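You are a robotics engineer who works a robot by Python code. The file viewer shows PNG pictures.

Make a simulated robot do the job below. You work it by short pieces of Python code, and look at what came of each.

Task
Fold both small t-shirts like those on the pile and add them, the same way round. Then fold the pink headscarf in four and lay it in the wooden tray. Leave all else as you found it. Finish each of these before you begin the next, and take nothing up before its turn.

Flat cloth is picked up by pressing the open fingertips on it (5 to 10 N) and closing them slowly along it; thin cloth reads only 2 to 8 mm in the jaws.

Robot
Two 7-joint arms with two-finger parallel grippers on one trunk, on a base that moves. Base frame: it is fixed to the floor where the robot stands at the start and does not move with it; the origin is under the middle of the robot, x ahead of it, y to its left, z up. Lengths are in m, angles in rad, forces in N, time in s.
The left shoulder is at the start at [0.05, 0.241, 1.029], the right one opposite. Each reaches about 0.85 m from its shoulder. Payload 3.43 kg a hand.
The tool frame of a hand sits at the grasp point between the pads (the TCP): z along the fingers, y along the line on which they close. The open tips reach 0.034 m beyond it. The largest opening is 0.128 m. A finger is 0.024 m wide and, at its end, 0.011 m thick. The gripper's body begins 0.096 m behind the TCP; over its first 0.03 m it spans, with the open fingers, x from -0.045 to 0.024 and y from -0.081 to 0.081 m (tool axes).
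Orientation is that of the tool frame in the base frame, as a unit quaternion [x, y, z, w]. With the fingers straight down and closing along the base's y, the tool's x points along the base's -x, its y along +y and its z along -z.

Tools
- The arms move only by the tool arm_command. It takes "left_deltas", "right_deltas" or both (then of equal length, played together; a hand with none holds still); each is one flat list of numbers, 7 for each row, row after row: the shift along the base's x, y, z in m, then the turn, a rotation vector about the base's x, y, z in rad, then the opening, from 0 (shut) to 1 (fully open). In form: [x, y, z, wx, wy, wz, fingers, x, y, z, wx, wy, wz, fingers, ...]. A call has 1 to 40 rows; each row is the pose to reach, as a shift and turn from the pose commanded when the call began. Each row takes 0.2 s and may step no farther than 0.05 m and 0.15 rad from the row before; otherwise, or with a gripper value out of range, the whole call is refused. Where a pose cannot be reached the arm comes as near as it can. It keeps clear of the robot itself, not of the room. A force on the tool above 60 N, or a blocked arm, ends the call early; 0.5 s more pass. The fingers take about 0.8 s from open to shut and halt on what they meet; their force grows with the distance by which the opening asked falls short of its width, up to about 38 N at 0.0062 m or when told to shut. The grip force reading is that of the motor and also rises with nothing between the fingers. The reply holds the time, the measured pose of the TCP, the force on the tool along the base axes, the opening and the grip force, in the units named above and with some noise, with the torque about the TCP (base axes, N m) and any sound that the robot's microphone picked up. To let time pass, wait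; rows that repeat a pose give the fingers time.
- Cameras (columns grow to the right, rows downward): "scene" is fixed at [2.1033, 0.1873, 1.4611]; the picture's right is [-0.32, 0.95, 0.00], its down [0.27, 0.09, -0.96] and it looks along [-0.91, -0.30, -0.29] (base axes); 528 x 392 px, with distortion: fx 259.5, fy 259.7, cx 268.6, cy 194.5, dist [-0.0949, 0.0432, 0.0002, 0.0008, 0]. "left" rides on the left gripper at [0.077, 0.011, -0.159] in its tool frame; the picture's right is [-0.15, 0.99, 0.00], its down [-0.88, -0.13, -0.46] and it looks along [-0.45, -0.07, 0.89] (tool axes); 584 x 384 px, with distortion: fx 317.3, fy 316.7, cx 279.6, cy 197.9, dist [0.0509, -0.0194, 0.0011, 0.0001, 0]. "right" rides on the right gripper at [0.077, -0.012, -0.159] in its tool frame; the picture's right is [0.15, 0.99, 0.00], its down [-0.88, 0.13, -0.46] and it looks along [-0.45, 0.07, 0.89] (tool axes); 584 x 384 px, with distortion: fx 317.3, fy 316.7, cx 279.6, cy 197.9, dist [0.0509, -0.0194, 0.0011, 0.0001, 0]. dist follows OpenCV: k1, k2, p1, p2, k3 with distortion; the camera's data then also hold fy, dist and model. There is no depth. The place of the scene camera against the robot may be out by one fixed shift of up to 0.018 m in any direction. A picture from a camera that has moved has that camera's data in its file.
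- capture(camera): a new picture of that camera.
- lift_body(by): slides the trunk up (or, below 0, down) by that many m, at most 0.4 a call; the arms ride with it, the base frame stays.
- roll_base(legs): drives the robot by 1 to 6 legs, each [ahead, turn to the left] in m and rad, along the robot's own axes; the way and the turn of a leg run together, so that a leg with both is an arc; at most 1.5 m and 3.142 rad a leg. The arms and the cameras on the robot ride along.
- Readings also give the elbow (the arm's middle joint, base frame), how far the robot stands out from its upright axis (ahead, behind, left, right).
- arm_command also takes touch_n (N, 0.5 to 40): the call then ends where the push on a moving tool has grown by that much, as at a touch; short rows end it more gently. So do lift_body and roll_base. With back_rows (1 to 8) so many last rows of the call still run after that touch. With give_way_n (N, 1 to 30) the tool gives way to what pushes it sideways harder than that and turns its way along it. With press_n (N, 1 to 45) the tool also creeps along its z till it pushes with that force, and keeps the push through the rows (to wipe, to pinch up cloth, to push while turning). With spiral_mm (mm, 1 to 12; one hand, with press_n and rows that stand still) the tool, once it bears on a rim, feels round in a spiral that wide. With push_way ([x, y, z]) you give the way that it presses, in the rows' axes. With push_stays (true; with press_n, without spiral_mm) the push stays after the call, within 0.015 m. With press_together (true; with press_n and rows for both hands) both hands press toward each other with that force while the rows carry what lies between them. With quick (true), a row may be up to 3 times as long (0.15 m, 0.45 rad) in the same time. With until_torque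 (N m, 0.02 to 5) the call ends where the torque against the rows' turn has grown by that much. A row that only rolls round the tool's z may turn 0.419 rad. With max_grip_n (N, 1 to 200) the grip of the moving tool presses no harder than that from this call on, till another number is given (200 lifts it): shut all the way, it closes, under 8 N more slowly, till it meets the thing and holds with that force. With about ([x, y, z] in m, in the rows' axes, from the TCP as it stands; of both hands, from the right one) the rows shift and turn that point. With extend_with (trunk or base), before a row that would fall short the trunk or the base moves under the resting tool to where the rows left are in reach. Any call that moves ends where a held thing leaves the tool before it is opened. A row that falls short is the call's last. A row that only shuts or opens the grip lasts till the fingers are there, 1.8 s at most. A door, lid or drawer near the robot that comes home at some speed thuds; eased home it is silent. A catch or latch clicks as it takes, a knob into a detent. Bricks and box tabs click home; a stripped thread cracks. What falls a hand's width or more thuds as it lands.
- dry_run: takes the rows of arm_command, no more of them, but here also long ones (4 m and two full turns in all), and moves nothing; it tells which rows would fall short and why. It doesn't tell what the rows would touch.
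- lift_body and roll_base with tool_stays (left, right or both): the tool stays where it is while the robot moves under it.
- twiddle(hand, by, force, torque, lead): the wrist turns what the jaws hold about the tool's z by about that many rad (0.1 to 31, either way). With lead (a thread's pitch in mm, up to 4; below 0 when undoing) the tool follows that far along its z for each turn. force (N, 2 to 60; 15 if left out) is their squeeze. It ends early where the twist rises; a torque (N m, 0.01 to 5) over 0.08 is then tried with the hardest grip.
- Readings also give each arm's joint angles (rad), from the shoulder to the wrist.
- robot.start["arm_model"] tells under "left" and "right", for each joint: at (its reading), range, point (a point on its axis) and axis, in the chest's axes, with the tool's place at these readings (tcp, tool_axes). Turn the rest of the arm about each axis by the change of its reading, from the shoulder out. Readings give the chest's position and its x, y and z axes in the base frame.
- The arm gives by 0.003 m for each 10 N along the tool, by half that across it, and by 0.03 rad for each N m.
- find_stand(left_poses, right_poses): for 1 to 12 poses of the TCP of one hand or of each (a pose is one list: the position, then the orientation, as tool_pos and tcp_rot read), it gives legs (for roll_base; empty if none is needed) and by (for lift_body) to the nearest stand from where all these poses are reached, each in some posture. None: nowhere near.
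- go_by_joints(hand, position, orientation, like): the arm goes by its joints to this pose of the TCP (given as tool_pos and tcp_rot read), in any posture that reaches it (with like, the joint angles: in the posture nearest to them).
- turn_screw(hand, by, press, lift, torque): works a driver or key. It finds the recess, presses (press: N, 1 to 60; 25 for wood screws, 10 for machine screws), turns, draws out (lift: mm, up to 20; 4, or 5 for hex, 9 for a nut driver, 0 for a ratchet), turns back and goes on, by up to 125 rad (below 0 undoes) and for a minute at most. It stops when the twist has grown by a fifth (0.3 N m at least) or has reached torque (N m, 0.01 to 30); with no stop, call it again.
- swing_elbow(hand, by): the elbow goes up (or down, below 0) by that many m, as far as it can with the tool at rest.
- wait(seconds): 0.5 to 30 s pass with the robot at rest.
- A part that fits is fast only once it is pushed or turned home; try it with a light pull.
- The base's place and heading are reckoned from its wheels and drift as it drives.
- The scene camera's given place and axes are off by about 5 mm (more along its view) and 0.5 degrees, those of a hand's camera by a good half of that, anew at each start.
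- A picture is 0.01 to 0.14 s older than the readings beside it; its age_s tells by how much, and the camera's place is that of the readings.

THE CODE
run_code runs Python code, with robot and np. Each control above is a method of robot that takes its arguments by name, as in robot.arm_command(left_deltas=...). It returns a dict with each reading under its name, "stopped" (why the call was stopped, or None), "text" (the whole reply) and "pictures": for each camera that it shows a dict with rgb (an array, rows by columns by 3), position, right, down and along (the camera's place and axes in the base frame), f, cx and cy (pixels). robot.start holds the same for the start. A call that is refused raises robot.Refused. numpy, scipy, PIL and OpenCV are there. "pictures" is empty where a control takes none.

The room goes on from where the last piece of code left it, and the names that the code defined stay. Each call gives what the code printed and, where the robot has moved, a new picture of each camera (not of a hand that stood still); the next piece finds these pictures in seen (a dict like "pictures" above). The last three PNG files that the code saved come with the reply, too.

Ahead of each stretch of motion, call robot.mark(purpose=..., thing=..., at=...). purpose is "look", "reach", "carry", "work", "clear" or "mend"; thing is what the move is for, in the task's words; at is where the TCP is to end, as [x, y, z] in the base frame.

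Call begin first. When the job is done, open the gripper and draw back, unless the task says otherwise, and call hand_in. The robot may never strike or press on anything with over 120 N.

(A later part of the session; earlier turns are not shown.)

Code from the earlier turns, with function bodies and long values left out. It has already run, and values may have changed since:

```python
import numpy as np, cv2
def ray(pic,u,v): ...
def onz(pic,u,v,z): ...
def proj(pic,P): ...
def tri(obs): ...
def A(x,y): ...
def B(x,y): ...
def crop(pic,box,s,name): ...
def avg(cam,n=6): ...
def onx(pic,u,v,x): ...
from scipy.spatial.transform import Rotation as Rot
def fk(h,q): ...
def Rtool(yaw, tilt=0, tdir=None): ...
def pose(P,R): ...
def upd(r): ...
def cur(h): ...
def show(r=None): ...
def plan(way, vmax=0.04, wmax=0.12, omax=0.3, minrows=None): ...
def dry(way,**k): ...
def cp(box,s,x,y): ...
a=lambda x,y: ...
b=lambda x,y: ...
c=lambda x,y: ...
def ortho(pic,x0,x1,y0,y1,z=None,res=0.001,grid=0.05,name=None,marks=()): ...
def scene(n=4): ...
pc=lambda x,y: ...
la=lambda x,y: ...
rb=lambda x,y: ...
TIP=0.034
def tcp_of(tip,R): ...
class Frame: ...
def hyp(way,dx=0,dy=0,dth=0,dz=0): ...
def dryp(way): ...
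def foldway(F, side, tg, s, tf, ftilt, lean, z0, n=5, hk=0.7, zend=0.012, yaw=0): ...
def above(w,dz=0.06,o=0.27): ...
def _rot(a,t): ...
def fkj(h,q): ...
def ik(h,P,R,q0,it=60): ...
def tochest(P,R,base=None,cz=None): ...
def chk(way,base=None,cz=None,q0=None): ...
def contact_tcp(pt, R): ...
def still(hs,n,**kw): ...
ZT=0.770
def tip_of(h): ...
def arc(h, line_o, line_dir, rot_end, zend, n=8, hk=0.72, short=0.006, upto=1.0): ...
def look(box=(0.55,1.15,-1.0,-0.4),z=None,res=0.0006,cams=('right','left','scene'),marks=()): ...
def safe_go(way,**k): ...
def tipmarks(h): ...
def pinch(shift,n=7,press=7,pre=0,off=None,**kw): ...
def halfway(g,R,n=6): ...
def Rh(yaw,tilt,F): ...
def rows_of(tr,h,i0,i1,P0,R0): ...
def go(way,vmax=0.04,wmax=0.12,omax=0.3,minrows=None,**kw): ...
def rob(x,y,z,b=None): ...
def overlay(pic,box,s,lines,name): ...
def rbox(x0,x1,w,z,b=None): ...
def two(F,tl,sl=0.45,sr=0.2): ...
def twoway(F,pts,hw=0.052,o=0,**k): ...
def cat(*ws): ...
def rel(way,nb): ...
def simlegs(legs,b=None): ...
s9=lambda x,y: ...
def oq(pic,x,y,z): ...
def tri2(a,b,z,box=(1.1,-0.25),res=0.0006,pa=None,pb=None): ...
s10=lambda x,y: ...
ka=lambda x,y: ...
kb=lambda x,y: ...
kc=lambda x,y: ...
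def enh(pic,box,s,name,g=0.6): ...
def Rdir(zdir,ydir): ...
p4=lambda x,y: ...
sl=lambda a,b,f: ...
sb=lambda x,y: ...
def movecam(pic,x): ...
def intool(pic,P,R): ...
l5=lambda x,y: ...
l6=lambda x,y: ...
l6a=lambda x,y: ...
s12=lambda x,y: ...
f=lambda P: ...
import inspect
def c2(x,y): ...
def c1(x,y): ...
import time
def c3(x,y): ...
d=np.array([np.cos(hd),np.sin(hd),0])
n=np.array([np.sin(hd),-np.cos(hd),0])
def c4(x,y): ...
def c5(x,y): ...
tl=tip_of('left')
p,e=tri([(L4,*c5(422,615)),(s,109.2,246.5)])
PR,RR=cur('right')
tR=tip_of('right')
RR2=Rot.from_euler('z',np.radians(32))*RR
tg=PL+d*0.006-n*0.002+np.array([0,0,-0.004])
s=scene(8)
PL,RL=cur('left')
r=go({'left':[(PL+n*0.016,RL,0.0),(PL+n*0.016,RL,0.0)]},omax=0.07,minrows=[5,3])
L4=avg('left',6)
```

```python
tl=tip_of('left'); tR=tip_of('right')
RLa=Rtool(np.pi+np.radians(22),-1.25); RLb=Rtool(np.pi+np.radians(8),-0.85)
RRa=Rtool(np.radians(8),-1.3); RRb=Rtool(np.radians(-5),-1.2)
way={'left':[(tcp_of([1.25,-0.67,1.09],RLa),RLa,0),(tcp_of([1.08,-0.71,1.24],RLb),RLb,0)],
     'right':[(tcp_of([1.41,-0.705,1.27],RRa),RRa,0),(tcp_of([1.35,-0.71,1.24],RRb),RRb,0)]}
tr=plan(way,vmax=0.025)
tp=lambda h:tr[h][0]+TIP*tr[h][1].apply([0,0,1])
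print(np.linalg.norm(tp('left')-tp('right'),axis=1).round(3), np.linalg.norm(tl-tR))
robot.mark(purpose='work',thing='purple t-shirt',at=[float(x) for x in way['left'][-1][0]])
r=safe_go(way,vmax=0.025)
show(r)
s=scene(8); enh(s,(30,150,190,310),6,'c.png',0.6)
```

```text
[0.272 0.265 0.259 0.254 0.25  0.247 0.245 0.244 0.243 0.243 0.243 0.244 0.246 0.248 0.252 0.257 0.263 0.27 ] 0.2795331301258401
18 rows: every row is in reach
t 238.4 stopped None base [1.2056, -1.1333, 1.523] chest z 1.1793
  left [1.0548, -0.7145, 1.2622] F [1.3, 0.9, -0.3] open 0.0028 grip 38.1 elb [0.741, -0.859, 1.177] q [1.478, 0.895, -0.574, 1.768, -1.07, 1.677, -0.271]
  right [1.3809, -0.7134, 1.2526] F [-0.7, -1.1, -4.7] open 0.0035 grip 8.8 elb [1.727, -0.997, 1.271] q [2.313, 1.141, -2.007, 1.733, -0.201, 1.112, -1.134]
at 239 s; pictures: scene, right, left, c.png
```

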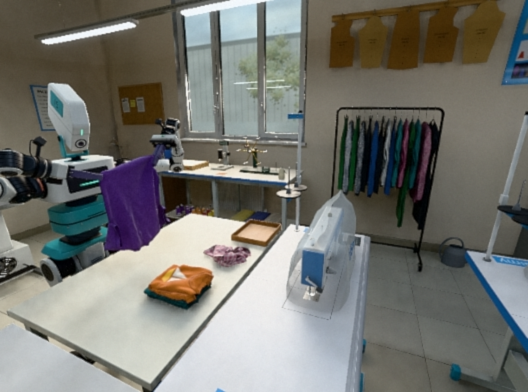

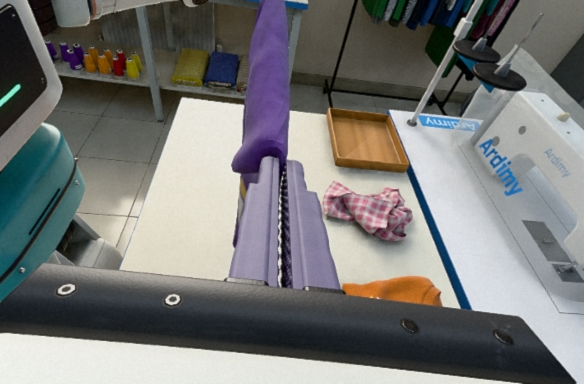

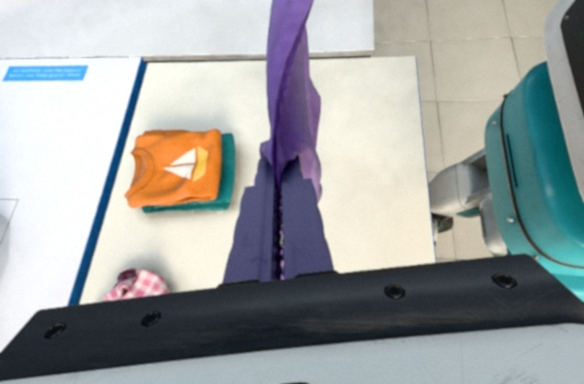

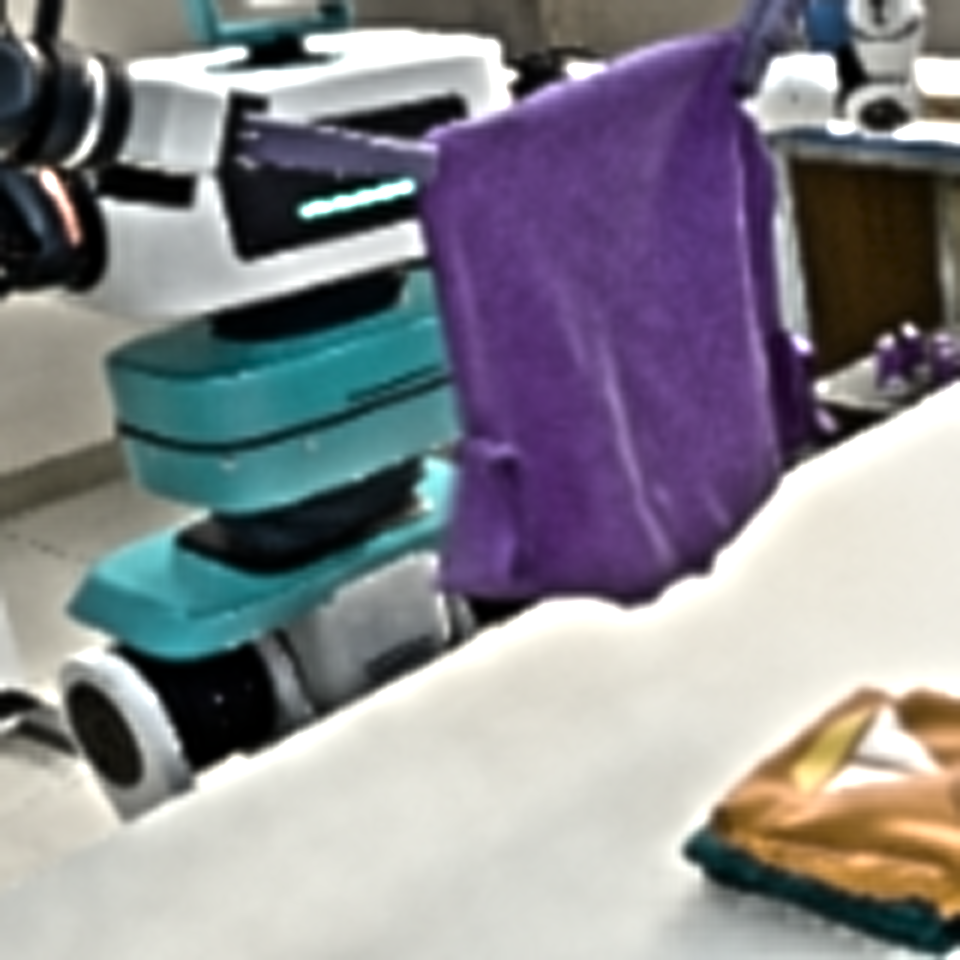

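```python
L=avg('left',6); Rr=avg('right',6)
enh(L,(200,0,380,240),4,'a.png',0.8)
enh(Rr,(180,0,360,260),3.7,'b.png',0.6)
enh(s,(85,140,185,265),8,'c.png',0.6)
print(tip_of('left'),tip_of('right'))
for nm,(u,v) in dict(bl=(30+443/6,150+590/6),bm=(30+630/6,150+602/6),br=(30+790/6,150+460/6),tl=(30+432/6,150+135/6),tr=(30+740/6,150+35/6)).items():
    o,dv=s['position'],ray(s,u,v)
    dv=np.array(dv).ravel()[-3:]
    print(nm,np.array(o)+dv*((-0.71-o[1])/dv[1]))
```

```text
[ 1.0802 -0.7107  1.2399] [ 1.3492 -0.7107  1.2405]
bl [ 1.4021 -0.71    0.9573]
bm [ 1.2572 -0.71    0.8747]
br [ 1.0716 -0.71    0.917 ]
tl [ 1.3475 -0.71    1.257 ]
tr [ 1.0677 -0.71    1.2818]
at 241 s; pictures: a.png, b.png, c.png
```

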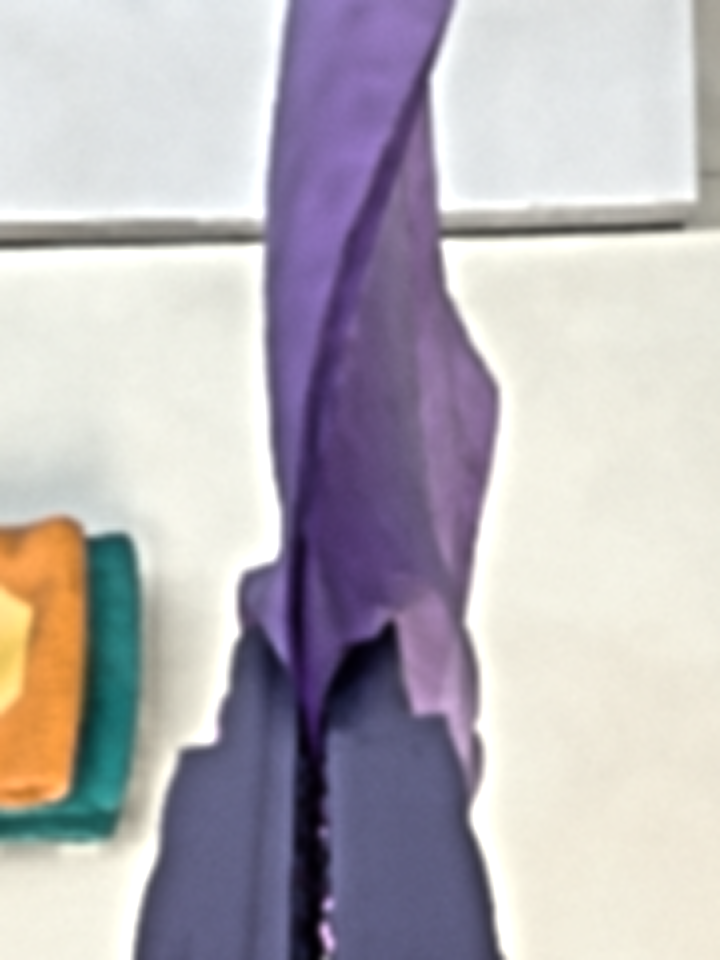

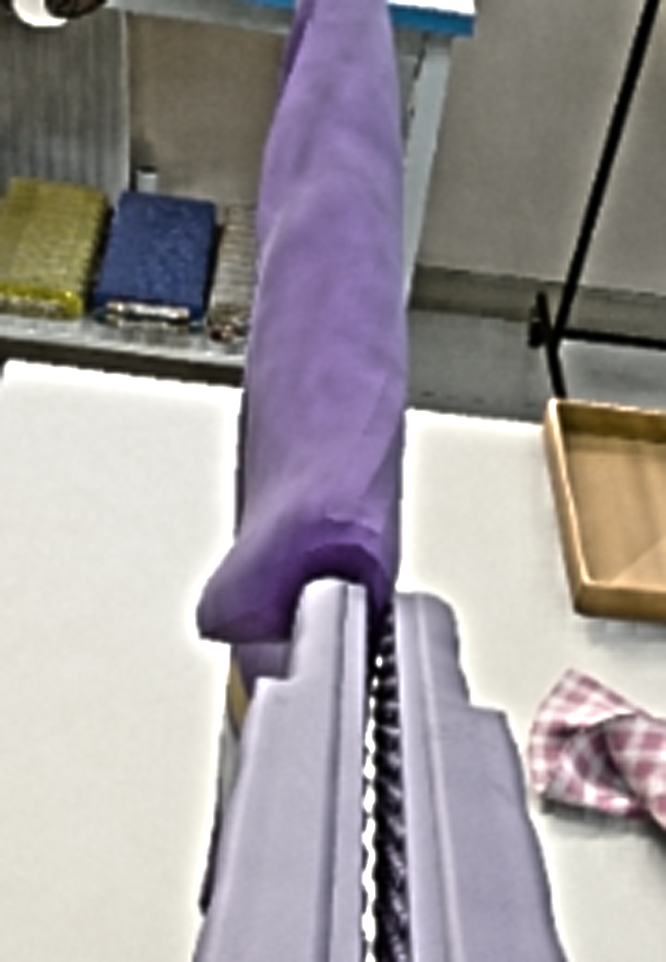

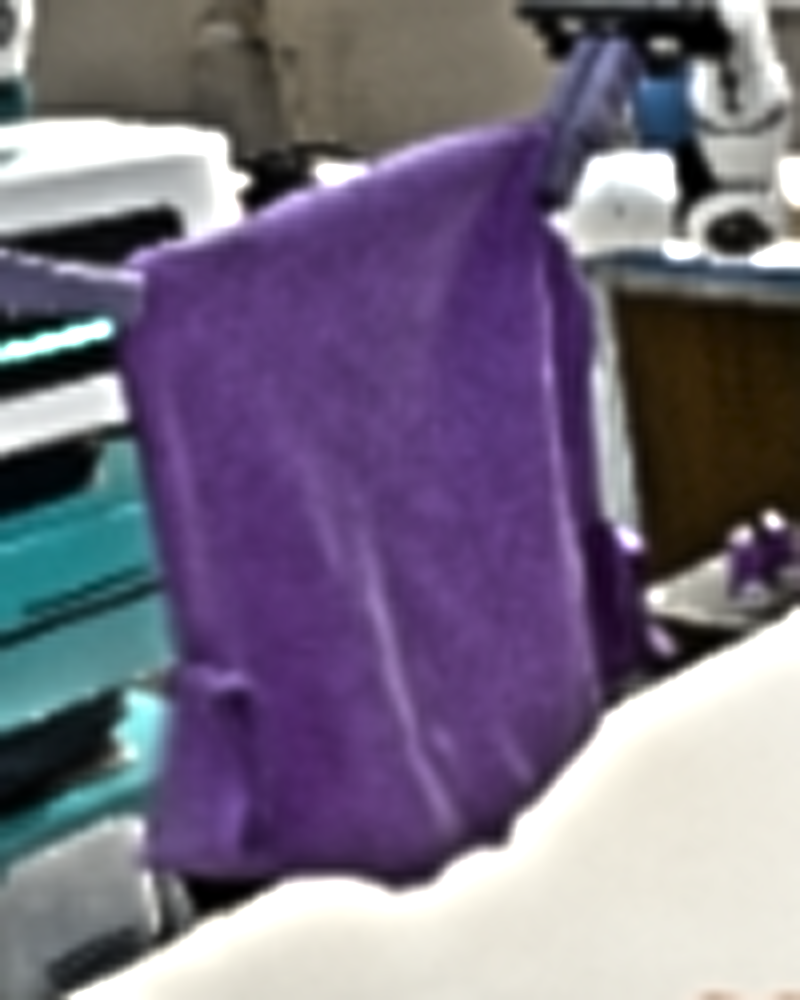

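```python
ortho(L,0.85,1.75,-1.05,-0.2,z=0.772,res=0.001,name='a.png')
ortho(Rr,0.5,1.4,-1.05,-0.2,z=0.772,res=0.001,name='b.png')
ortho(s,0.5,1.75,-1.05,-0.2,z=0.772,res=0.0012,name='c.png')
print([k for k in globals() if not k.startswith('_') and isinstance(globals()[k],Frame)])
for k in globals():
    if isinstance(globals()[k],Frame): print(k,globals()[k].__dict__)
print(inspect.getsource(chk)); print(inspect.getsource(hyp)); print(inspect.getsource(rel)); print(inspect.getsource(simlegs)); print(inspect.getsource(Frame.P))
```

```text
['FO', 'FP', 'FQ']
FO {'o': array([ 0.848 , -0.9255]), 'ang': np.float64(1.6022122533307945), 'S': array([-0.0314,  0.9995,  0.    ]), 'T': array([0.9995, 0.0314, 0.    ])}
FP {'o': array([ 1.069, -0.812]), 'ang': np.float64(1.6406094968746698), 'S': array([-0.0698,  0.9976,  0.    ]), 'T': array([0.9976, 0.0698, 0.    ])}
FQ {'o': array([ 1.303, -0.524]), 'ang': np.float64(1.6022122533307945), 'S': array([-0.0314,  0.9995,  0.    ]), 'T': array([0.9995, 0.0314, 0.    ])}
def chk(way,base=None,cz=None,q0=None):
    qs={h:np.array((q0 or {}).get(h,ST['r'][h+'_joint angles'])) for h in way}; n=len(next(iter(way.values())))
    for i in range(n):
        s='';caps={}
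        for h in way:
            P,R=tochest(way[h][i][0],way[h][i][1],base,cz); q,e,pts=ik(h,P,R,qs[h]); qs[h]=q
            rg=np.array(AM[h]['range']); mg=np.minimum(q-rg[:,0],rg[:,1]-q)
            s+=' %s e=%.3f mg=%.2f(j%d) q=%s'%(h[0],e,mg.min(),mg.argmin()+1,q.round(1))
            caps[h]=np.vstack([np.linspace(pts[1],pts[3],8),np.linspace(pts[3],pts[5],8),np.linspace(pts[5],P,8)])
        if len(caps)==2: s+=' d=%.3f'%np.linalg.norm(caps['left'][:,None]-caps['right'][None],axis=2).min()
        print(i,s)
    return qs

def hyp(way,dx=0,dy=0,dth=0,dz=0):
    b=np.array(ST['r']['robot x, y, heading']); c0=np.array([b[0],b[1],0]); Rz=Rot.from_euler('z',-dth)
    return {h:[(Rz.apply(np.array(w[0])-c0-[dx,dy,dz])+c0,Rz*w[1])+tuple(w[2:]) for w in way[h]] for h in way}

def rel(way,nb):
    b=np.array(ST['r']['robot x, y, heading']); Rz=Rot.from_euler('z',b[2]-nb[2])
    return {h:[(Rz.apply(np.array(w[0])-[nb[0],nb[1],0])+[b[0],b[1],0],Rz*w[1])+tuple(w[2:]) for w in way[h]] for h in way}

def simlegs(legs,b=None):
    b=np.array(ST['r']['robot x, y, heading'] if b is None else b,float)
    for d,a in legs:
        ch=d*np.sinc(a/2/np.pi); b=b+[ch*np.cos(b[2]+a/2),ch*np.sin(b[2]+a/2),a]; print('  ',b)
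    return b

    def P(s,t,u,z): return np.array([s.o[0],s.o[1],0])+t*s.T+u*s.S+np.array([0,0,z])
at 241 s; pictures: a.png, b.png, c.png
```

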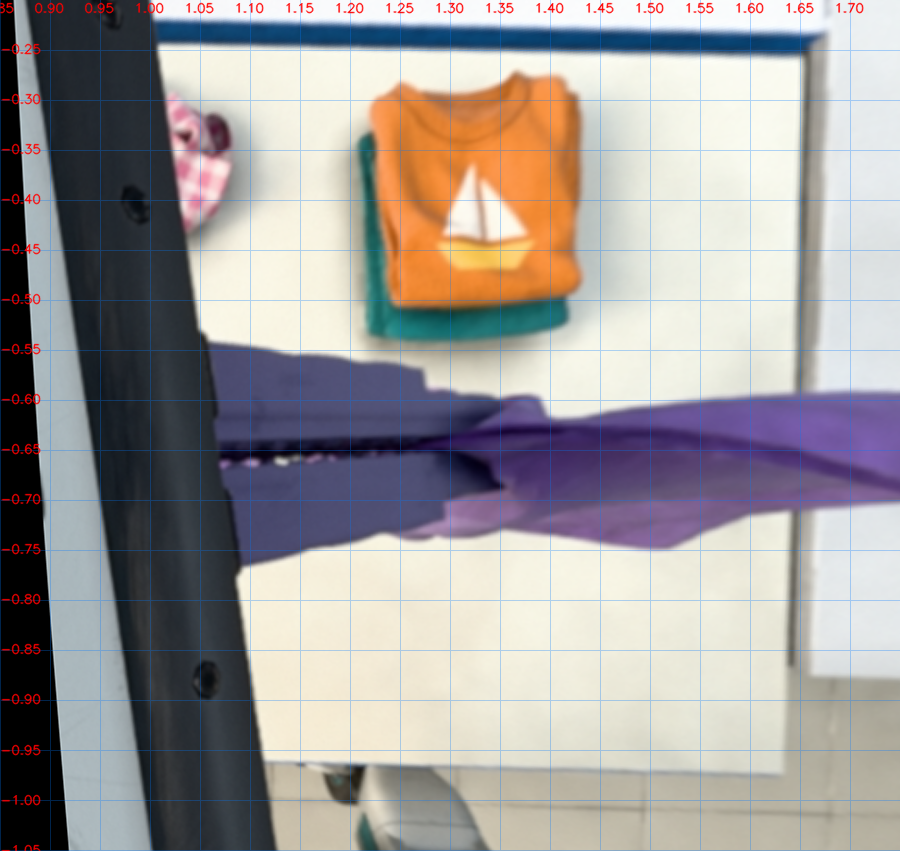

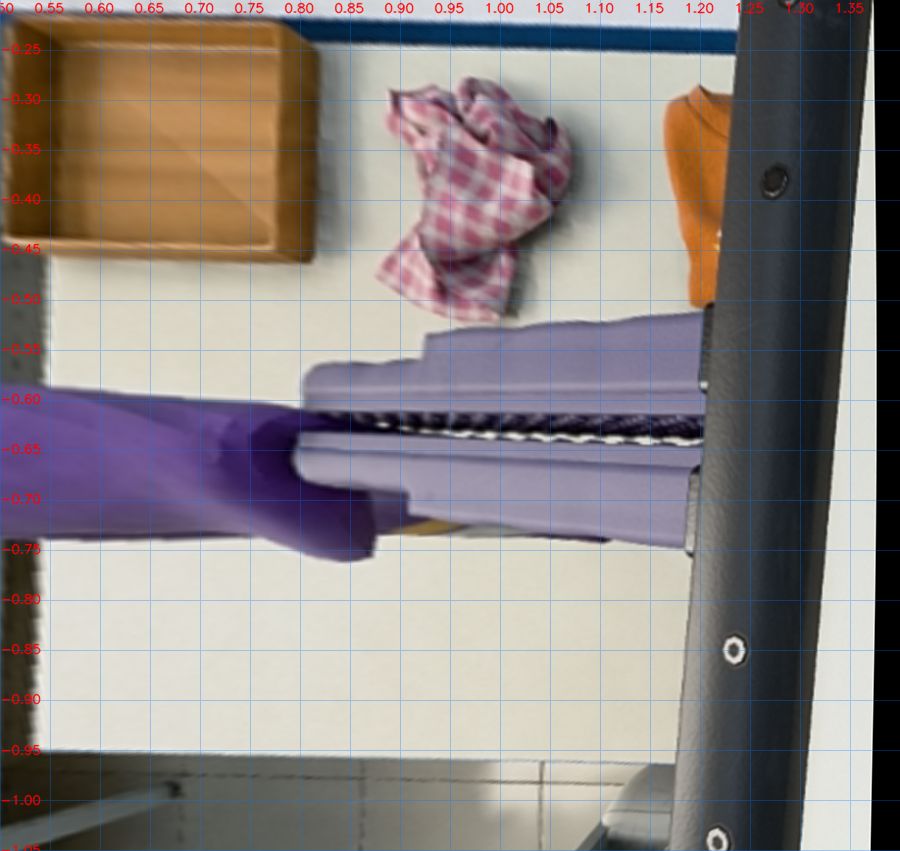

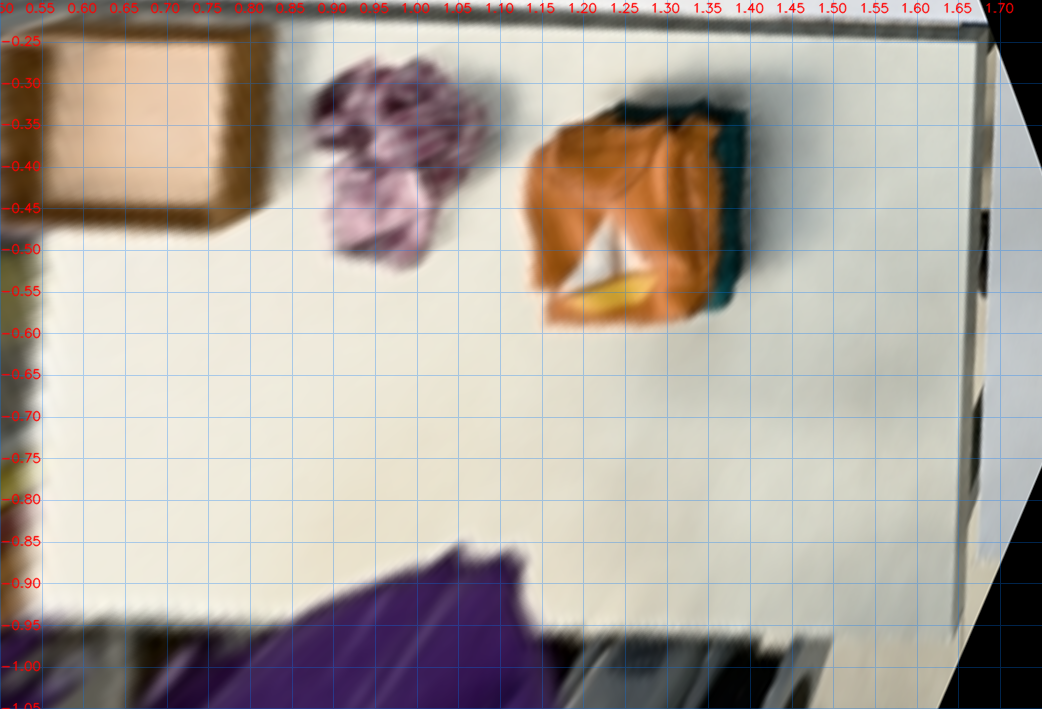

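```python
FS=Frame([1.105,-0.955],np.radians(88.5))
def sidefold_way(F,sg,far_hand,ptN=(0.15,0.02),ptF=(0.23,0.33),tf=0.09,tN=0.35,tF=0.3,leanN=(0.0,0.0),leanF=(0,0),n=4):
    near_hand='left' if far_hand=='right' else 'right'
    W={}
    for h,(t_,s_),tl_,ln in ((near_hand,ptN,tN,leanN),(far_hand,ptF,tF,leanF)):
        L=[]; r_=t_-tf
        for i in range(n+1):
            f=i/n; a=np.pi*f
            R=Rot.from_rotvec(F.S*sg*(ln[0]+(ln[1]-ln[0])*f))*Rtool(F.ang,tl_)
            L.append((tcp_of(F.P(sg*(tf+r_*np.cos(a)),s_,ZT+0.002+0.02*f+0.72*r_*np.sin(a)),R),R,0))
        W[h]=L
    return W
QA={'left':np.array([1.5,0.7,-0.8,1.8,-1.1,1.7,-0.5]),'right':np.array([2.1,0.7,-1.45,2,-1.2,1.76,-1.8])}
print(Rot.from_rotvec(FS.S*0.3).apply([0,0,-1]))
for base in ([1.205,-1.22,np.radians(97)],[1.11,-1.22,np.radians(88.5)]):
  for cz in (1.08,):
    for sg,fh in ((1,'left'),(1,'right'),(-1,'right'),(-1,'left')):
        print('base',base,'cz',cz,'side',sg,'far',fh)
        same='right' if sg>0 else 'left'
        lN=(0.0,0.4) if fh!=same else (-0.4,0.0)
        lF=(0.0,0.4) if fh==same else (-0.3,0.0)
        chk(sidefold_way(FS,sg,fh,leanN=lN,leanF=lF,n=2),base,cz,QA)
```

```text
[-0.2954  0.0077 -0.9553]
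base [1.205, -1.22, np.float64(1.6929693744344996)] cz 1.08 side 1 far left
0  r e=0.011 mg=0.00(j4) q=[ 1.8  0.2 -2.   2.5 -2.   1.5 -0.7] l e=0.000 mg=0.10(j2) q=[ 1.4 -0.3 -1.5  0.8 -1.9  1.1 -2.2] d=0.228
1  r e=0.007 mg=0.00(j4) q=[ 1.8  0.3 -1.8  2.5 -1.9  1.5 -0.6] l e=0.000 mg=0.44(j2) q=[ 1.6  0.  -1.4  1.1 -1.8  1.4 -2.2] d=0.296
2  r e=0.000 mg=0.05(j4) q=[ 1.7  0.2 -1.9  2.5 -2.3  1.4 -0.5] l e=0.000 mg=0.64(j6) q=[ 1.5  0.3 -1.5  1.3 -1.9  1.4 -2.3] d=0.313
base [1.205, -1.22, np.float64(1.6929693744344996)] cz 1.08 side 1 far right
0  l e=0.000 mg=0.15(j4) q=[ 1.2  0.2 -1.6  2.4 -2.4  1.5 -1.1] r e=0.000 mg=0.75(j6) q=[ 1.6  0.7 -1.8  1.6 -1.8  1.3 -2. ] d=0.313
1  l e=0.000 mg=0.09(j4) q=[ 1.4  0.2 -1.5  2.4 -2.   1.7 -1.1] r e=0.000 mg=0.68(j6) q=[ 1.7  0.5 -1.6  1.5 -1.7  1.3 -1.9] d=0.315
2  l e=0.000 mg=0.07(j4) q=[ 1.5  0.3 -1.7  2.4 -2.   1.7 -1.1] r e=0.000 mg=0.57(j2) q=[ 1.5  0.2 -1.6  1.3 -1.8  1.  -1.8] d=0.287
base [1.205, -1.22, np.float64(1.6929693744344996)] cz 1.08 side -1 far right
0  l e=0.101 mg=0.00(j4) q=[ 0.9  1.2 -1.2  2.5 -2.2  1.6 -1.9] r e=0.146 mg=0.00(j2) q=[ 1.5 -0.4 -1.7  0.4 -1.7  1.1 -2. ] d=0.295
1  l e=0.117 mg=0.00(j4) q=[ 1.   1.1 -1.   2.5 -2.   1.5 -1.8] r e=0.000 mg=0.19(j2) q=[ 1.7 -0.2 -1.6  0.8 -1.6  1.4 -2. ] d=0.302
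2  l e=0.109 mg=0.00(j4) q=[ 0.8  1.1 -1.1  2.5 -2.2  1.3 -1.7] r e=0.000 mg=0.57(j2) q=[ 1.6  0.2 -1.8  1.3 -1.8  1.3 -1.9] d=0.313
base [1.205, -1.22, np.float64(1.6929693744344996)] cz 1.08 side -1 far left
0  r e=0.000 mg=0.13(j2) q=[ 1.4 -0.3 -1.7  1.8 -2.2  1.4 -0.8] l e=0.000 mg=0.33(j7) q=[ 1.3  0.6 -1.2  1.3 -2.   1.4 -2.7] d=0.193
1  r e=0.000 mg=0.17(j2) q=[ 1.6 -0.2 -1.6  1.9 -2.   1.6 -0.9] l e=0.000 mg=0.47(j6) q=[ 1.4  0.5 -1.1  1.3 -1.8  1.5 -2.5] d=0.178
2  r e=0.000 mg=0.19(j2) q=[ 1.6 -0.2 -1.7  1.9 -1.9  1.7 -0.9] l e=0.000 mg=0.67(j2) q=[ 1.2  0.3 -1.2  1.3 -1.9  1.3 -2.3] d=0.165
base [1.11, -1.22, np.float64(1.5446163880149817)] cz 1.08 side 1 far left
0  r e=0.103 mg=0.00(j4) q=[ 1.7  0.6 -2.   2.5 -2.1  1.5 -1. ] l e=0.067 mg=0.00(j2) q=[ 1.4 -0.4 -1.5  0.4 -1.8  1.1 -2.2] d=0.227
1  r e=0.109 mg=0.00(j4) q=[ 1.7  0.6 -1.7  2.5 -2.   1.4 -1. ] l e=0.000 mg=0.38(j2) q=[ 1.6 -0.  -1.5  1.1 -1.8  1.4 -2. ] d=0.280
2  r e=0.078 mg=0.00(j4) q=[ 1.6  0.5 -1.9  2.5 -2.4  1.3 -0.9] l e=0.000 mg=0.63(j6) q=[ 1.5  0.3 -1.6  1.4 -1.9  1.4 -2. ] d=0.313
base [1.11, -1.22, np.float64(1.5446163880149817)] cz 1.08 side 1 far right
0  l e=0.000 mg=0.35(j4) q=[ 1.3 -0.  -1.7  2.2 -2.4  1.5 -0.9] r e=0.000 mg=0.76(j7) q=[ 1.6  0.7 -1.7  1.5 -1.8  1.2 -2.2] d=0.258
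1  l e=0.000 mg=0.28(j4) q=[ 1.5  0.  -1.6  2.2 -2.   1.7 -0.9] r e=0.000 mg=0.70(j6) q=[ 1.7  0.5 -1.6  1.5 -1.6  1.3 -2.1] d=0.253
2  l e=0.000 mg=0.26(j4) q=[ 1.6  0.  -1.7  2.3 -1.9  1.7 -0.9] r e=0.000 mg=0.63(j2) q=[ 1.5  0.2 -1.6  1.3 -1.7  1.  -2. ] d=0.245
base [1.11, -1.22, np.float64(1.5446163880149817)] cz 1.08 side -1 far right
0  l e=0.129 mg=0.00(j4) q=[ 1.3  0.8 -1.7  2.5 -2.2  1.7 -1.3] r e=0.094 mg=0.00(j2) q=[ 1.5 -0.4 -1.6  0.5 -1.7  1.1 -2.1] d=0.238
1  l e=0.136 mg=0.00(j4) q=[ 1.4  0.8 -1.5  2.5 -2.   1.6 -1.2] r e=0.000 mg=0.30(j2) q=[ 1.7 -0.1 -1.6  1.  -1.7  1.4 -2. ] d=0.271
2  l e=0.114 mg=0.00(j4) q=[ 1.3  0.7 -1.6  2.5 -2.4  1.4 -1.1] r e=0.000 mg=0.63(j2) q=[ 1.6  0.2 -1.7  1.3 -1.8  1.3 -2. ] d=0.313
base [1.11, -1.22, np.float64(1.5446163880149817)] cz 1.08 side -1 far left
0  r e=0.000 mg=0.27(j2) q=[ 1.6 -0.1 -1.8  2.1 -2.2  1.3 -0.7] l e=0.000 mg=0.55(j6) q=[ 1.2  0.7 -1.2  1.5 -2.   1.5 -2.4] d=0.240
1  r e=0.000 mg=0.32(j2) q=[ 1.7 -0.1 -1.7  2.1 -1.9  1.5 -0.8] l e=0.000 mg=0.42(j6) q=[ 1.4  0.5 -1.1  1.5 -1.9  1.6 -2.2] d=0.231
2  r e=0.000 mg=0.34(j2) q=[ 1.7 -0.1 -1.8  2.2 -1.9  1.6 -0.9] l e=0.000 mg=0.65(j2) q=[ 1.2  0.2 -1.2  1.4 -2.   1.3 -2.1] d=0.224
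at 241 s; pictures: none, as the robot has not moved
```

```python
FS=Frame([1.108,-0.955],np.radians(88.5))
HW=0.142
def laypt(sL,zL,sR,zR,tlL,tlR,sl,sr,yr=0.0,dt=0.0):
    RL=Rot.from_rotvec(tlL*FS.T)*Rtool(FS.ang+np.pi/2,-sl)
    RR=Rot.from_rotvec(tlR*FS.T)*Rtool(FS.ang-np.pi/2+yr,-sr)
    return (tcp_of(FS.P(-HW+dt,sL,zL),RL),RL,0),(tcp_of(FS.P(HW+dt,sR,zR),RR),RR,0)
def mk(L): return {'left':[a for a,b in L],'right':[b for a,b in L]}
pre=mk([laypt(0.445,1.235,0.445,1.205,0.5,0.1,0.65,1.15,-0.3)])
lay=mk([laypt(0.445,1.17,0.445,1.14,0.5,0.1,0.62,1.12,-0.3),
        laypt(0.385,1.10,0.388,1.072,0.45,0.1,0.6,1.08,-0.22),
        laypt(0.28,1.00,0.287,0.975,0.35,0.1,0.55,1.0,-0.12),
        laypt(0.18,0.905,0.19,0.885,0.25,0.1,0.5,0.92,-0.05),
        laypt(0.09,0.835,0.105,0.828,0.18,0.1,0.48,0.85,0),
        laypt(0.035,0.805,0.058,0.812,0.12,0.1,0.45,0.8,0),
        laypt(0.03,0.785,0.062,0.787,0.12,0.1,0.45,0.8,0)])
allw={h:pre[h]+lay[h] for h in pre}
_=chk(allw)
r=dry(allw,vmax=0.048)
```

```text
0  l e=0.000 mg=0.33(j6) q=[ 1.7  0.7 -0.9  1.  -1.4  1.7 -1.3] r e=0.000 mg=0.56(j3) q=[ 2.1  0.6 -2.   1.3 -0.2  0.8 -1.2] d=0.337
1  l e=0.000 mg=0.44(j6) q=[ 1.5  0.8 -0.9  1.2 -1.4  1.6 -1.3] r e=0.000 mg=0.55(j3) q=[ 2.   0.7 -2.   1.4 -0.2  0.7 -1.3] d=0.335
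2  l e=0.000 mg=0.56(j6) q=[ 1.3  1.1 -0.8  1.6 -1.4  1.4 -1.2] r e=0.000 mg=0.51(j3) q=[ 1.9  0.8 -2.1  1.6 -0.2  0.6 -1.4] d=0.335
3  l e=0.000 mg=0.48(j4) q=[ 1.   1.4 -0.8  2.  -1.3  1.2 -1.1] r e=0.000 mg=0.37(j3) q=[ 1.9  0.9 -2.2  1.9 -0.4  0.4 -1.5] d=0.332
4  l e=0.000 mg=0.19(j4) q=[ 0.8  1.7 -1.   2.3 -1.4  0.9 -1.1] r e=0.000 mg=0.27(j3) q=[ 1.8  0.9 -2.3  2.2 -0.8  0.2 -1.2] d=0.329
5  l e=0.000 mg=0.04(j4) q=[ 0.6  1.8 -1.2  2.5 -1.6  0.6 -1. ] r e=0.012 mg=0.00(j3) q=[ 1.8  0.8 -2.6  2.3 -0.3 -0.1 -1.8] d=0.326
6  l e=0.019 mg=0.00(j4) q=[ 0.5  1.8 -1.3  2.5 -1.9  0.5 -0.9] r e=0.000 mg=0.08(j4) q=[ 1.5  1.  -2.4  2.4  0.3 -0.3 -2.7] d=0.324
7  l e=0.000 mg=0.01(j4) q=[ 0.5  1.8 -1.4  2.5 -2.   0.5 -0.8] r e=0.000 mg=0.15(j4) q=[ 1.4  0.9 -2.3  2.4  0.3 -0.3 -2.7] d=0.325
31 rows: left hand would fall short: row 30 (row 30: joint 4 at its end (1 is at the shoulder); short by 0.026 m and 0.035 rad; another posture of the arm reaches the last pose; with extend_with the robot looks for a place from which the rows are in reach)
at 241 s; pictures: scene
```

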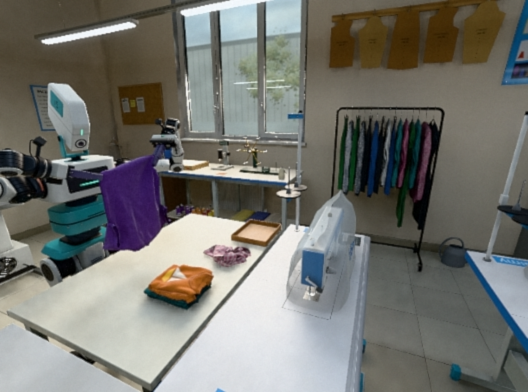

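```python
nb=simlegs([[-0.07,0.17]])
pre=mk([laypt(0.445,1.235,0.445,1.205,0.8,0.2,0.6,1.15,-0.4)])
lay=mk([laypt(0.445,1.17,0.445,1.14,0.75,0.2,0.6,1.12,-0.4),
        laypt(0.385,1.10,0.388,1.072,0.6,0.15,0.58,1.08,-0.28),
        laypt(0.28,1.00,0.287,0.975,0.4,0.1,0.55,1.0,-0.14),
        laypt(0.18,0.905,0.19,0.885,0.25,0.1,0.5,0.92,-0.05),
        laypt(0.09,0.835,0.105,0.828,0.18,0.1,0.48,0.85,0),
        laypt(0.035,0.805,0.058,0.812,0.15,0.1,0.45,0.8,0),
        laypt(0.03,0.785,0.062,0.787,0.15,0.1,0.45,0.8,0)])
allw={h:pre[h]+lay[h] for h in pre}
_=chk(allw,nb)
r=dry(rel(allw,nb),vmax=0.048)
for sg,fh in ((1,'right'),(-1,'left')):
    chk(sidefold_way(FS,sg,fh,leanN=(-0.3,0.2),leanF=(0,0.4),tN=0.0,tF=0.4,n=2),nb,1.13,QA)
```

```text
[ 1.2082 -1.2032  1.693 ]
0  l e=0.000 mg=0.59(j6) q=[ 1.7  0.4 -0.7  0.8 -1.6  1.4 -1.6] r e=0.000 mg=0.52(j3) q=[ 2.1  0.8 -2.   1.3 -0.3  0.6 -1.2] d=0.334
1  l e=0.000 mg=0.63(j6) q=[ 1.5  0.4 -0.7  0.9 -1.6  1.4 -1.6] r e=0.000 mg=0.52(j3) q=[ 2.   0.8 -2.   1.4 -0.3  0.5 -1.3] d=0.334
2  l e=0.000 mg=0.58(j6) q=[ 1.4  0.6 -0.8  1.2 -1.6  1.4 -1.4] r e=0.000 mg=0.49(j3) q=[ 1.9  0.9 -2.1  1.5 -0.3  0.6 -1.4] d=0.334
3  l e=0.000 mg=0.58(j6) q=[ 1.1  0.8 -0.8  1.6 -1.6  1.4 -1.2] r e=0.000 mg=0.37(j3) q=[ 1.9  1.  -2.2  1.8 -0.4  0.5 -1.4] d=0.332
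4  l e=0.000 mg=0.58(j4) q=[ 0.8  1.  -0.8  1.9 -1.6  1.3 -1.1] r e=0.000 mg=0.34(j3) q=[ 1.7  1.1 -2.2  2.1 -0.8  0.3 -1.3] d=0.329
5  l e=0.000 mg=0.36(j4) q=[ 0.5  1.2 -0.8  2.2 -1.6  1.1 -1. ] r e=0.041 mg=0.00(j3) q=[ 1.8  1.  -2.6  2.2 -1.  -0.  -1.2] d=0.326
6  l e=0.000 mg=0.24(j4) q=[ 0.4  1.4 -0.8  2.3 -1.7  1.  -1. ] r e=0.000 mg=0.05(j3) q=[ 1.7  1.1 -2.5  2.4  0.3 -0.2 -2.6] d=0.324
7  l e=0.000 mg=0.26(j4) q=[ 0.4  1.3 -0.9  2.3 -1.8  0.9 -1. ] r e=0.000 mg=0.17(j3) q=[ 1.5  1.1 -2.4  2.3  0.4 -0.2 -2.7] d=0.325
31 rows: every row is in reach
0  l e=0.000 mg=0.43(j4) q=[ 1.   0.2 -1.5  2.1 -2.1  1.5 -1.5] r e=0.000 mg=0.71(j3) q=[ 1.5  0.7 -1.9  1.8 -2.1  1.2 -1.8] d=0.254
1  l e=0.000 mg=0.35(j6) q=[ 1.3  0.2 -1.5  2.1 -1.8  1.7 -1.4] r e=0.000 mg=0.77(j6) q=[ 1.6  0.5 -1.7  1.7 -1.9  1.2 -1.7] d=0.217
2  l e=0.000 mg=0.35(j6) q=[ 1.5  0.1 -1.7  2.1 -1.7  1.7 -1.3] r e=0.000 mg=0.59(j2) q=[ 1.4  0.2 -1.7  1.4 -2.1  0.9 -1.5] d=0.189
0  r e=0.000 mg=0.19(j2) q=[ 1.4 -0.2 -1.7  1.6 -1.9  1.2 -1.1] l e=0.000 mg=0.43(j7) q=[ 1.1  0.7 -1.2  1.5 -2.1  1.2 -2.6] d=0.225
1  r e=0.000 mg=0.18(j2) q=[ 1.5 -0.2 -1.6  1.6 -1.7  1.5 -1.2] l e=0.000 mg=0.59(j6) q=[ 1.2  0.6 -1.1  1.6 -2.   1.4 -2.3] d=0.181
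2  r e=0.000 mg=0.15(j2) q=[ 1.4 -0.2 -1.7  1.5 -1.6  1.7 -1.2] l e=0.000 mg=0.73(j5) q=[ 1.1  0.3 -1.2  1.5 -2.1  1.1 -2.2] d=0.129
at 241 s; pictures: scene
```

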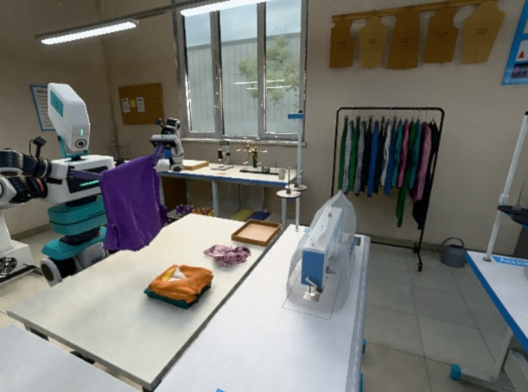

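```python
robot.mark(purpose='carry',thing='purple t-shirt',at=[float(x) for x in pre['left'][0][0]])
r=upd(robot.roll_base(legs=[[-0.07,0.17]])); show(r)
if not r['stopped']:
    r=safe_go(pre,vmax=0.03); show(r)
    print(tip_of('left'),tip_of('right'))
    s=scene(8); enh(s,(110,140,260,310),6,'c.png',0.6)
```

```text
t 243.1 stopped None base [1.205, -1.2036, 1.686] chest z 1.1793
  left [0.9896, -0.8123, 1.2624] F [1.7, 0.5, -1.6] open 0.0028 grip 38.0 elb [0.704, -1.006, 1.178] q [1.48, 0.892, -0.576, 1.763, -1.07, 1.679, -0.272]
  right [1.3108, -0.7569, 1.2528] F [-3.4, -1.2, -3.5] open 0.0035 grip 8.5 elb [1.698, -0.979, 1.272] q [2.314, 1.136, -2.005, 1.728, -0.204, 1.117, -1.129]
10 rows: every row is in reach
t 245.6 stopped None base [1.2051, -1.2037, 1.686] chest z 1.1789
  left [0.9586, -0.5263, 1.2543] F [2.8, 0.4, 1.0] open 0.0028 grip 38.0 elb [0.815, -0.911, 1.222] q [1.67, 0.421, -0.775, 0.801, -1.618, 1.407, -1.616]
  right [1.2891, -0.5295, 1.2159] F [-2.2, 1.2, -1.2] open 0.0032 grip 8.0 elb [1.629, -0.9, 1.28] q [2.075, 0.819, -2.012, 1.335, -0.311, 0.616, -1.199]
[ 0.9781 -0.5067  1.2346] [ 1.2609 -0.5142  1.2047]
at 246 s; pictures: scene, right, left, c.png
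```

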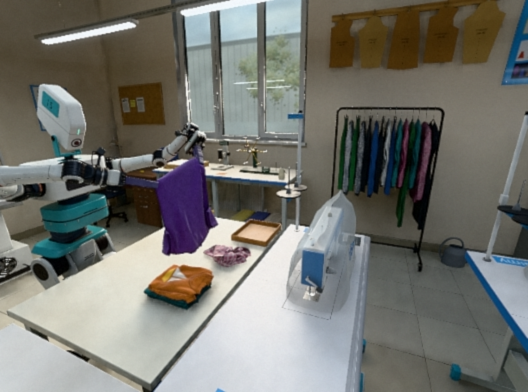

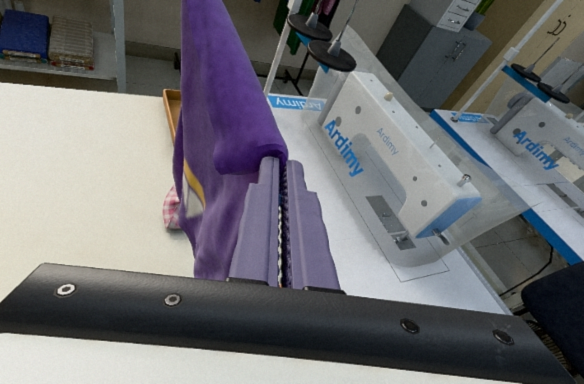

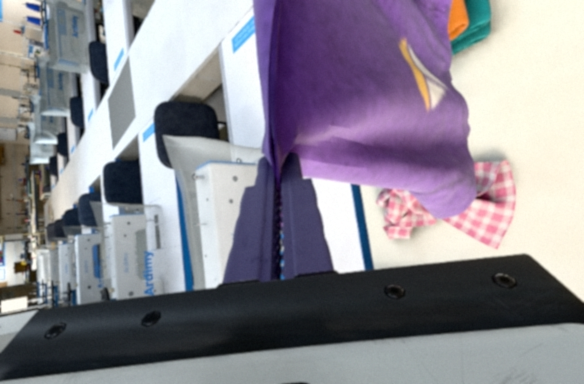

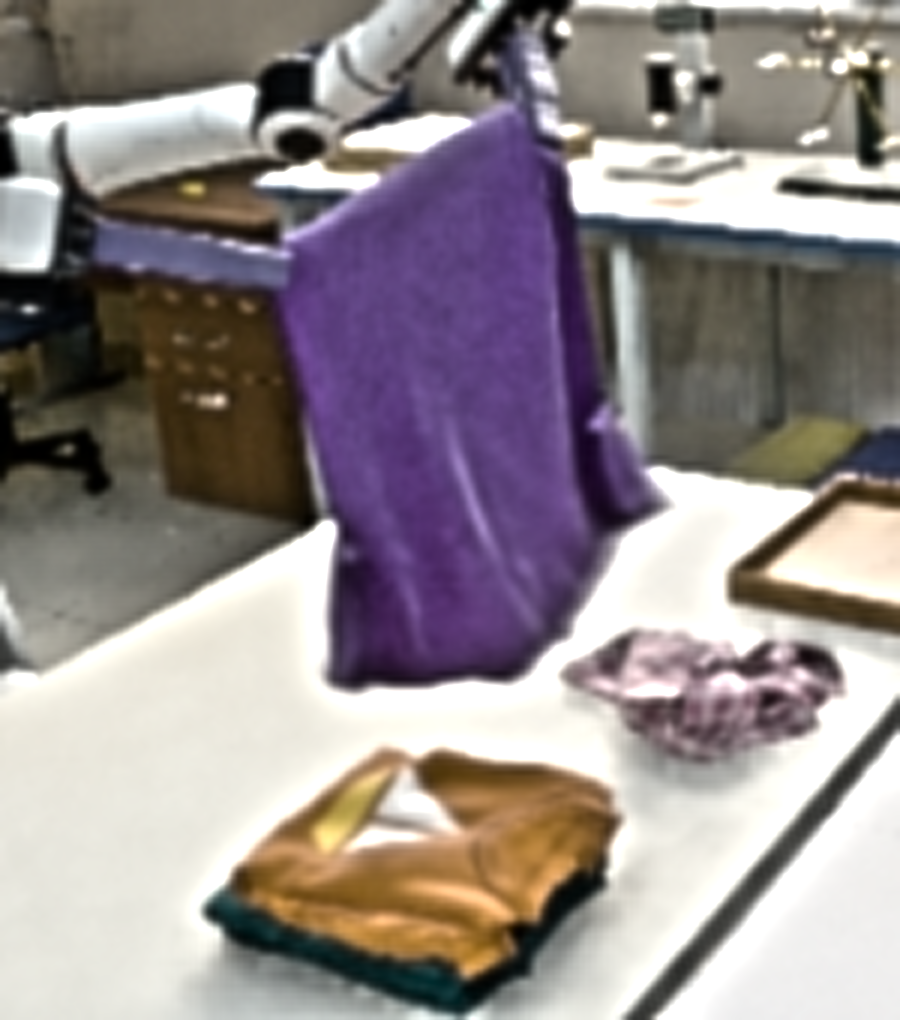

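```python
for nm,(x,y) in dict(rs=(335,680),n1=(500,680),n2=(570,630),ls=(668,503)).items():
    u,v=110+x/6,140+y/6
    o=np.array(s['position']); dv=np.array(ray(s,u,v)).ravel()[-3:]
    print(nm,[ (o+dv*((yy-o[1])/dv[1])).round(3) for yy in (-0.49,-0.51,-0.53)])
print(proj(s,tip_of('right')),110+287/6,140+270/6)
```

```text
rs [array([ 1.295, -0.49 ,  0.924]), array([ 1.274, -0.51 ,  0.909]), array([ 1.254, -0.53 ,  0.894])]
n1 [array([ 1.118, -0.49 ,  0.831]), array([ 1.093, -0.51 ,  0.814]), array([ 1.067, -0.53 ,  0.796])]
n2 [array([ 1.017, -0.49 ,  0.827]), array([ 0.989, -0.51 ,  0.809]), array([ 0.96 , -0.53 ,  0.791])]
ls [array([ 0.843, -0.49 ,  0.875]), array([ 0.81 , -0.51 ,  0.858]), array([ 0.777, -0.53 ,  0.842])]
[[158.3459 184.3839]] 157.83333333333334 185.0
at 246 s; pictures: none, as the robot has not moved
```

```python
lay=mk([laypt(0.46,1.195,0.46,1.165,0.78,0.2,0.6,1.12,-0.4),
        laypt(0.40,1.125,0.403,1.097,0.6,0.15,0.58,1.08,-0.28),
        laypt(0.29,1.015,0.297,0.99,0.4,0.1,0.55,1.0,-0.14),
        laypt(0.19,0.915,0.202,0.895,0.25,0.1,0.5,0.92,-0.05),
        laypt(0.10,0.845,0.117,0.836,0.18,0.1,0.48,0.85,0)])
robot.mark(purpose='carry',thing='purple t-shirt',at=[float(x) for x in lay['left'][-1][0]])
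r=safe_go(lay,vmax=0.025); show(r)
print(tip_of('left'),tip_of('right'))
pics=look((0.8,1.45,-1.0,-0.4),z=0.778,res=0.0007)
```

```text
22 rows: every row is in reach
t 250.8 stopped None base [1.2051, -1.2037, 1.686] chest z 1.1792
  left [0.9526, -0.8568, 0.8756] F [1.6, 1.3, -0.3] open 0.0028 grip 38.2 elb [0.666, -1.136, 1.094] q [0.642, 1.236, -0.873, 2.143, -1.606, 1.124, -1.018]
  right [1.2794, -0.8446, 0.8585] F [0.9, 0.3, -2.7] open 0.0032 grip 8.1 elb [1.685, -0.935, 1.195] q [1.768, 1.07, -2.468, 2.215, -1.285, 0.127, -0.888]
[ 0.9685 -0.8517  0.846 ] [ 1.254  -0.8417  0.8361]
at 251 s; pictures: scene, right, left, a.png, b.png, c.png
```

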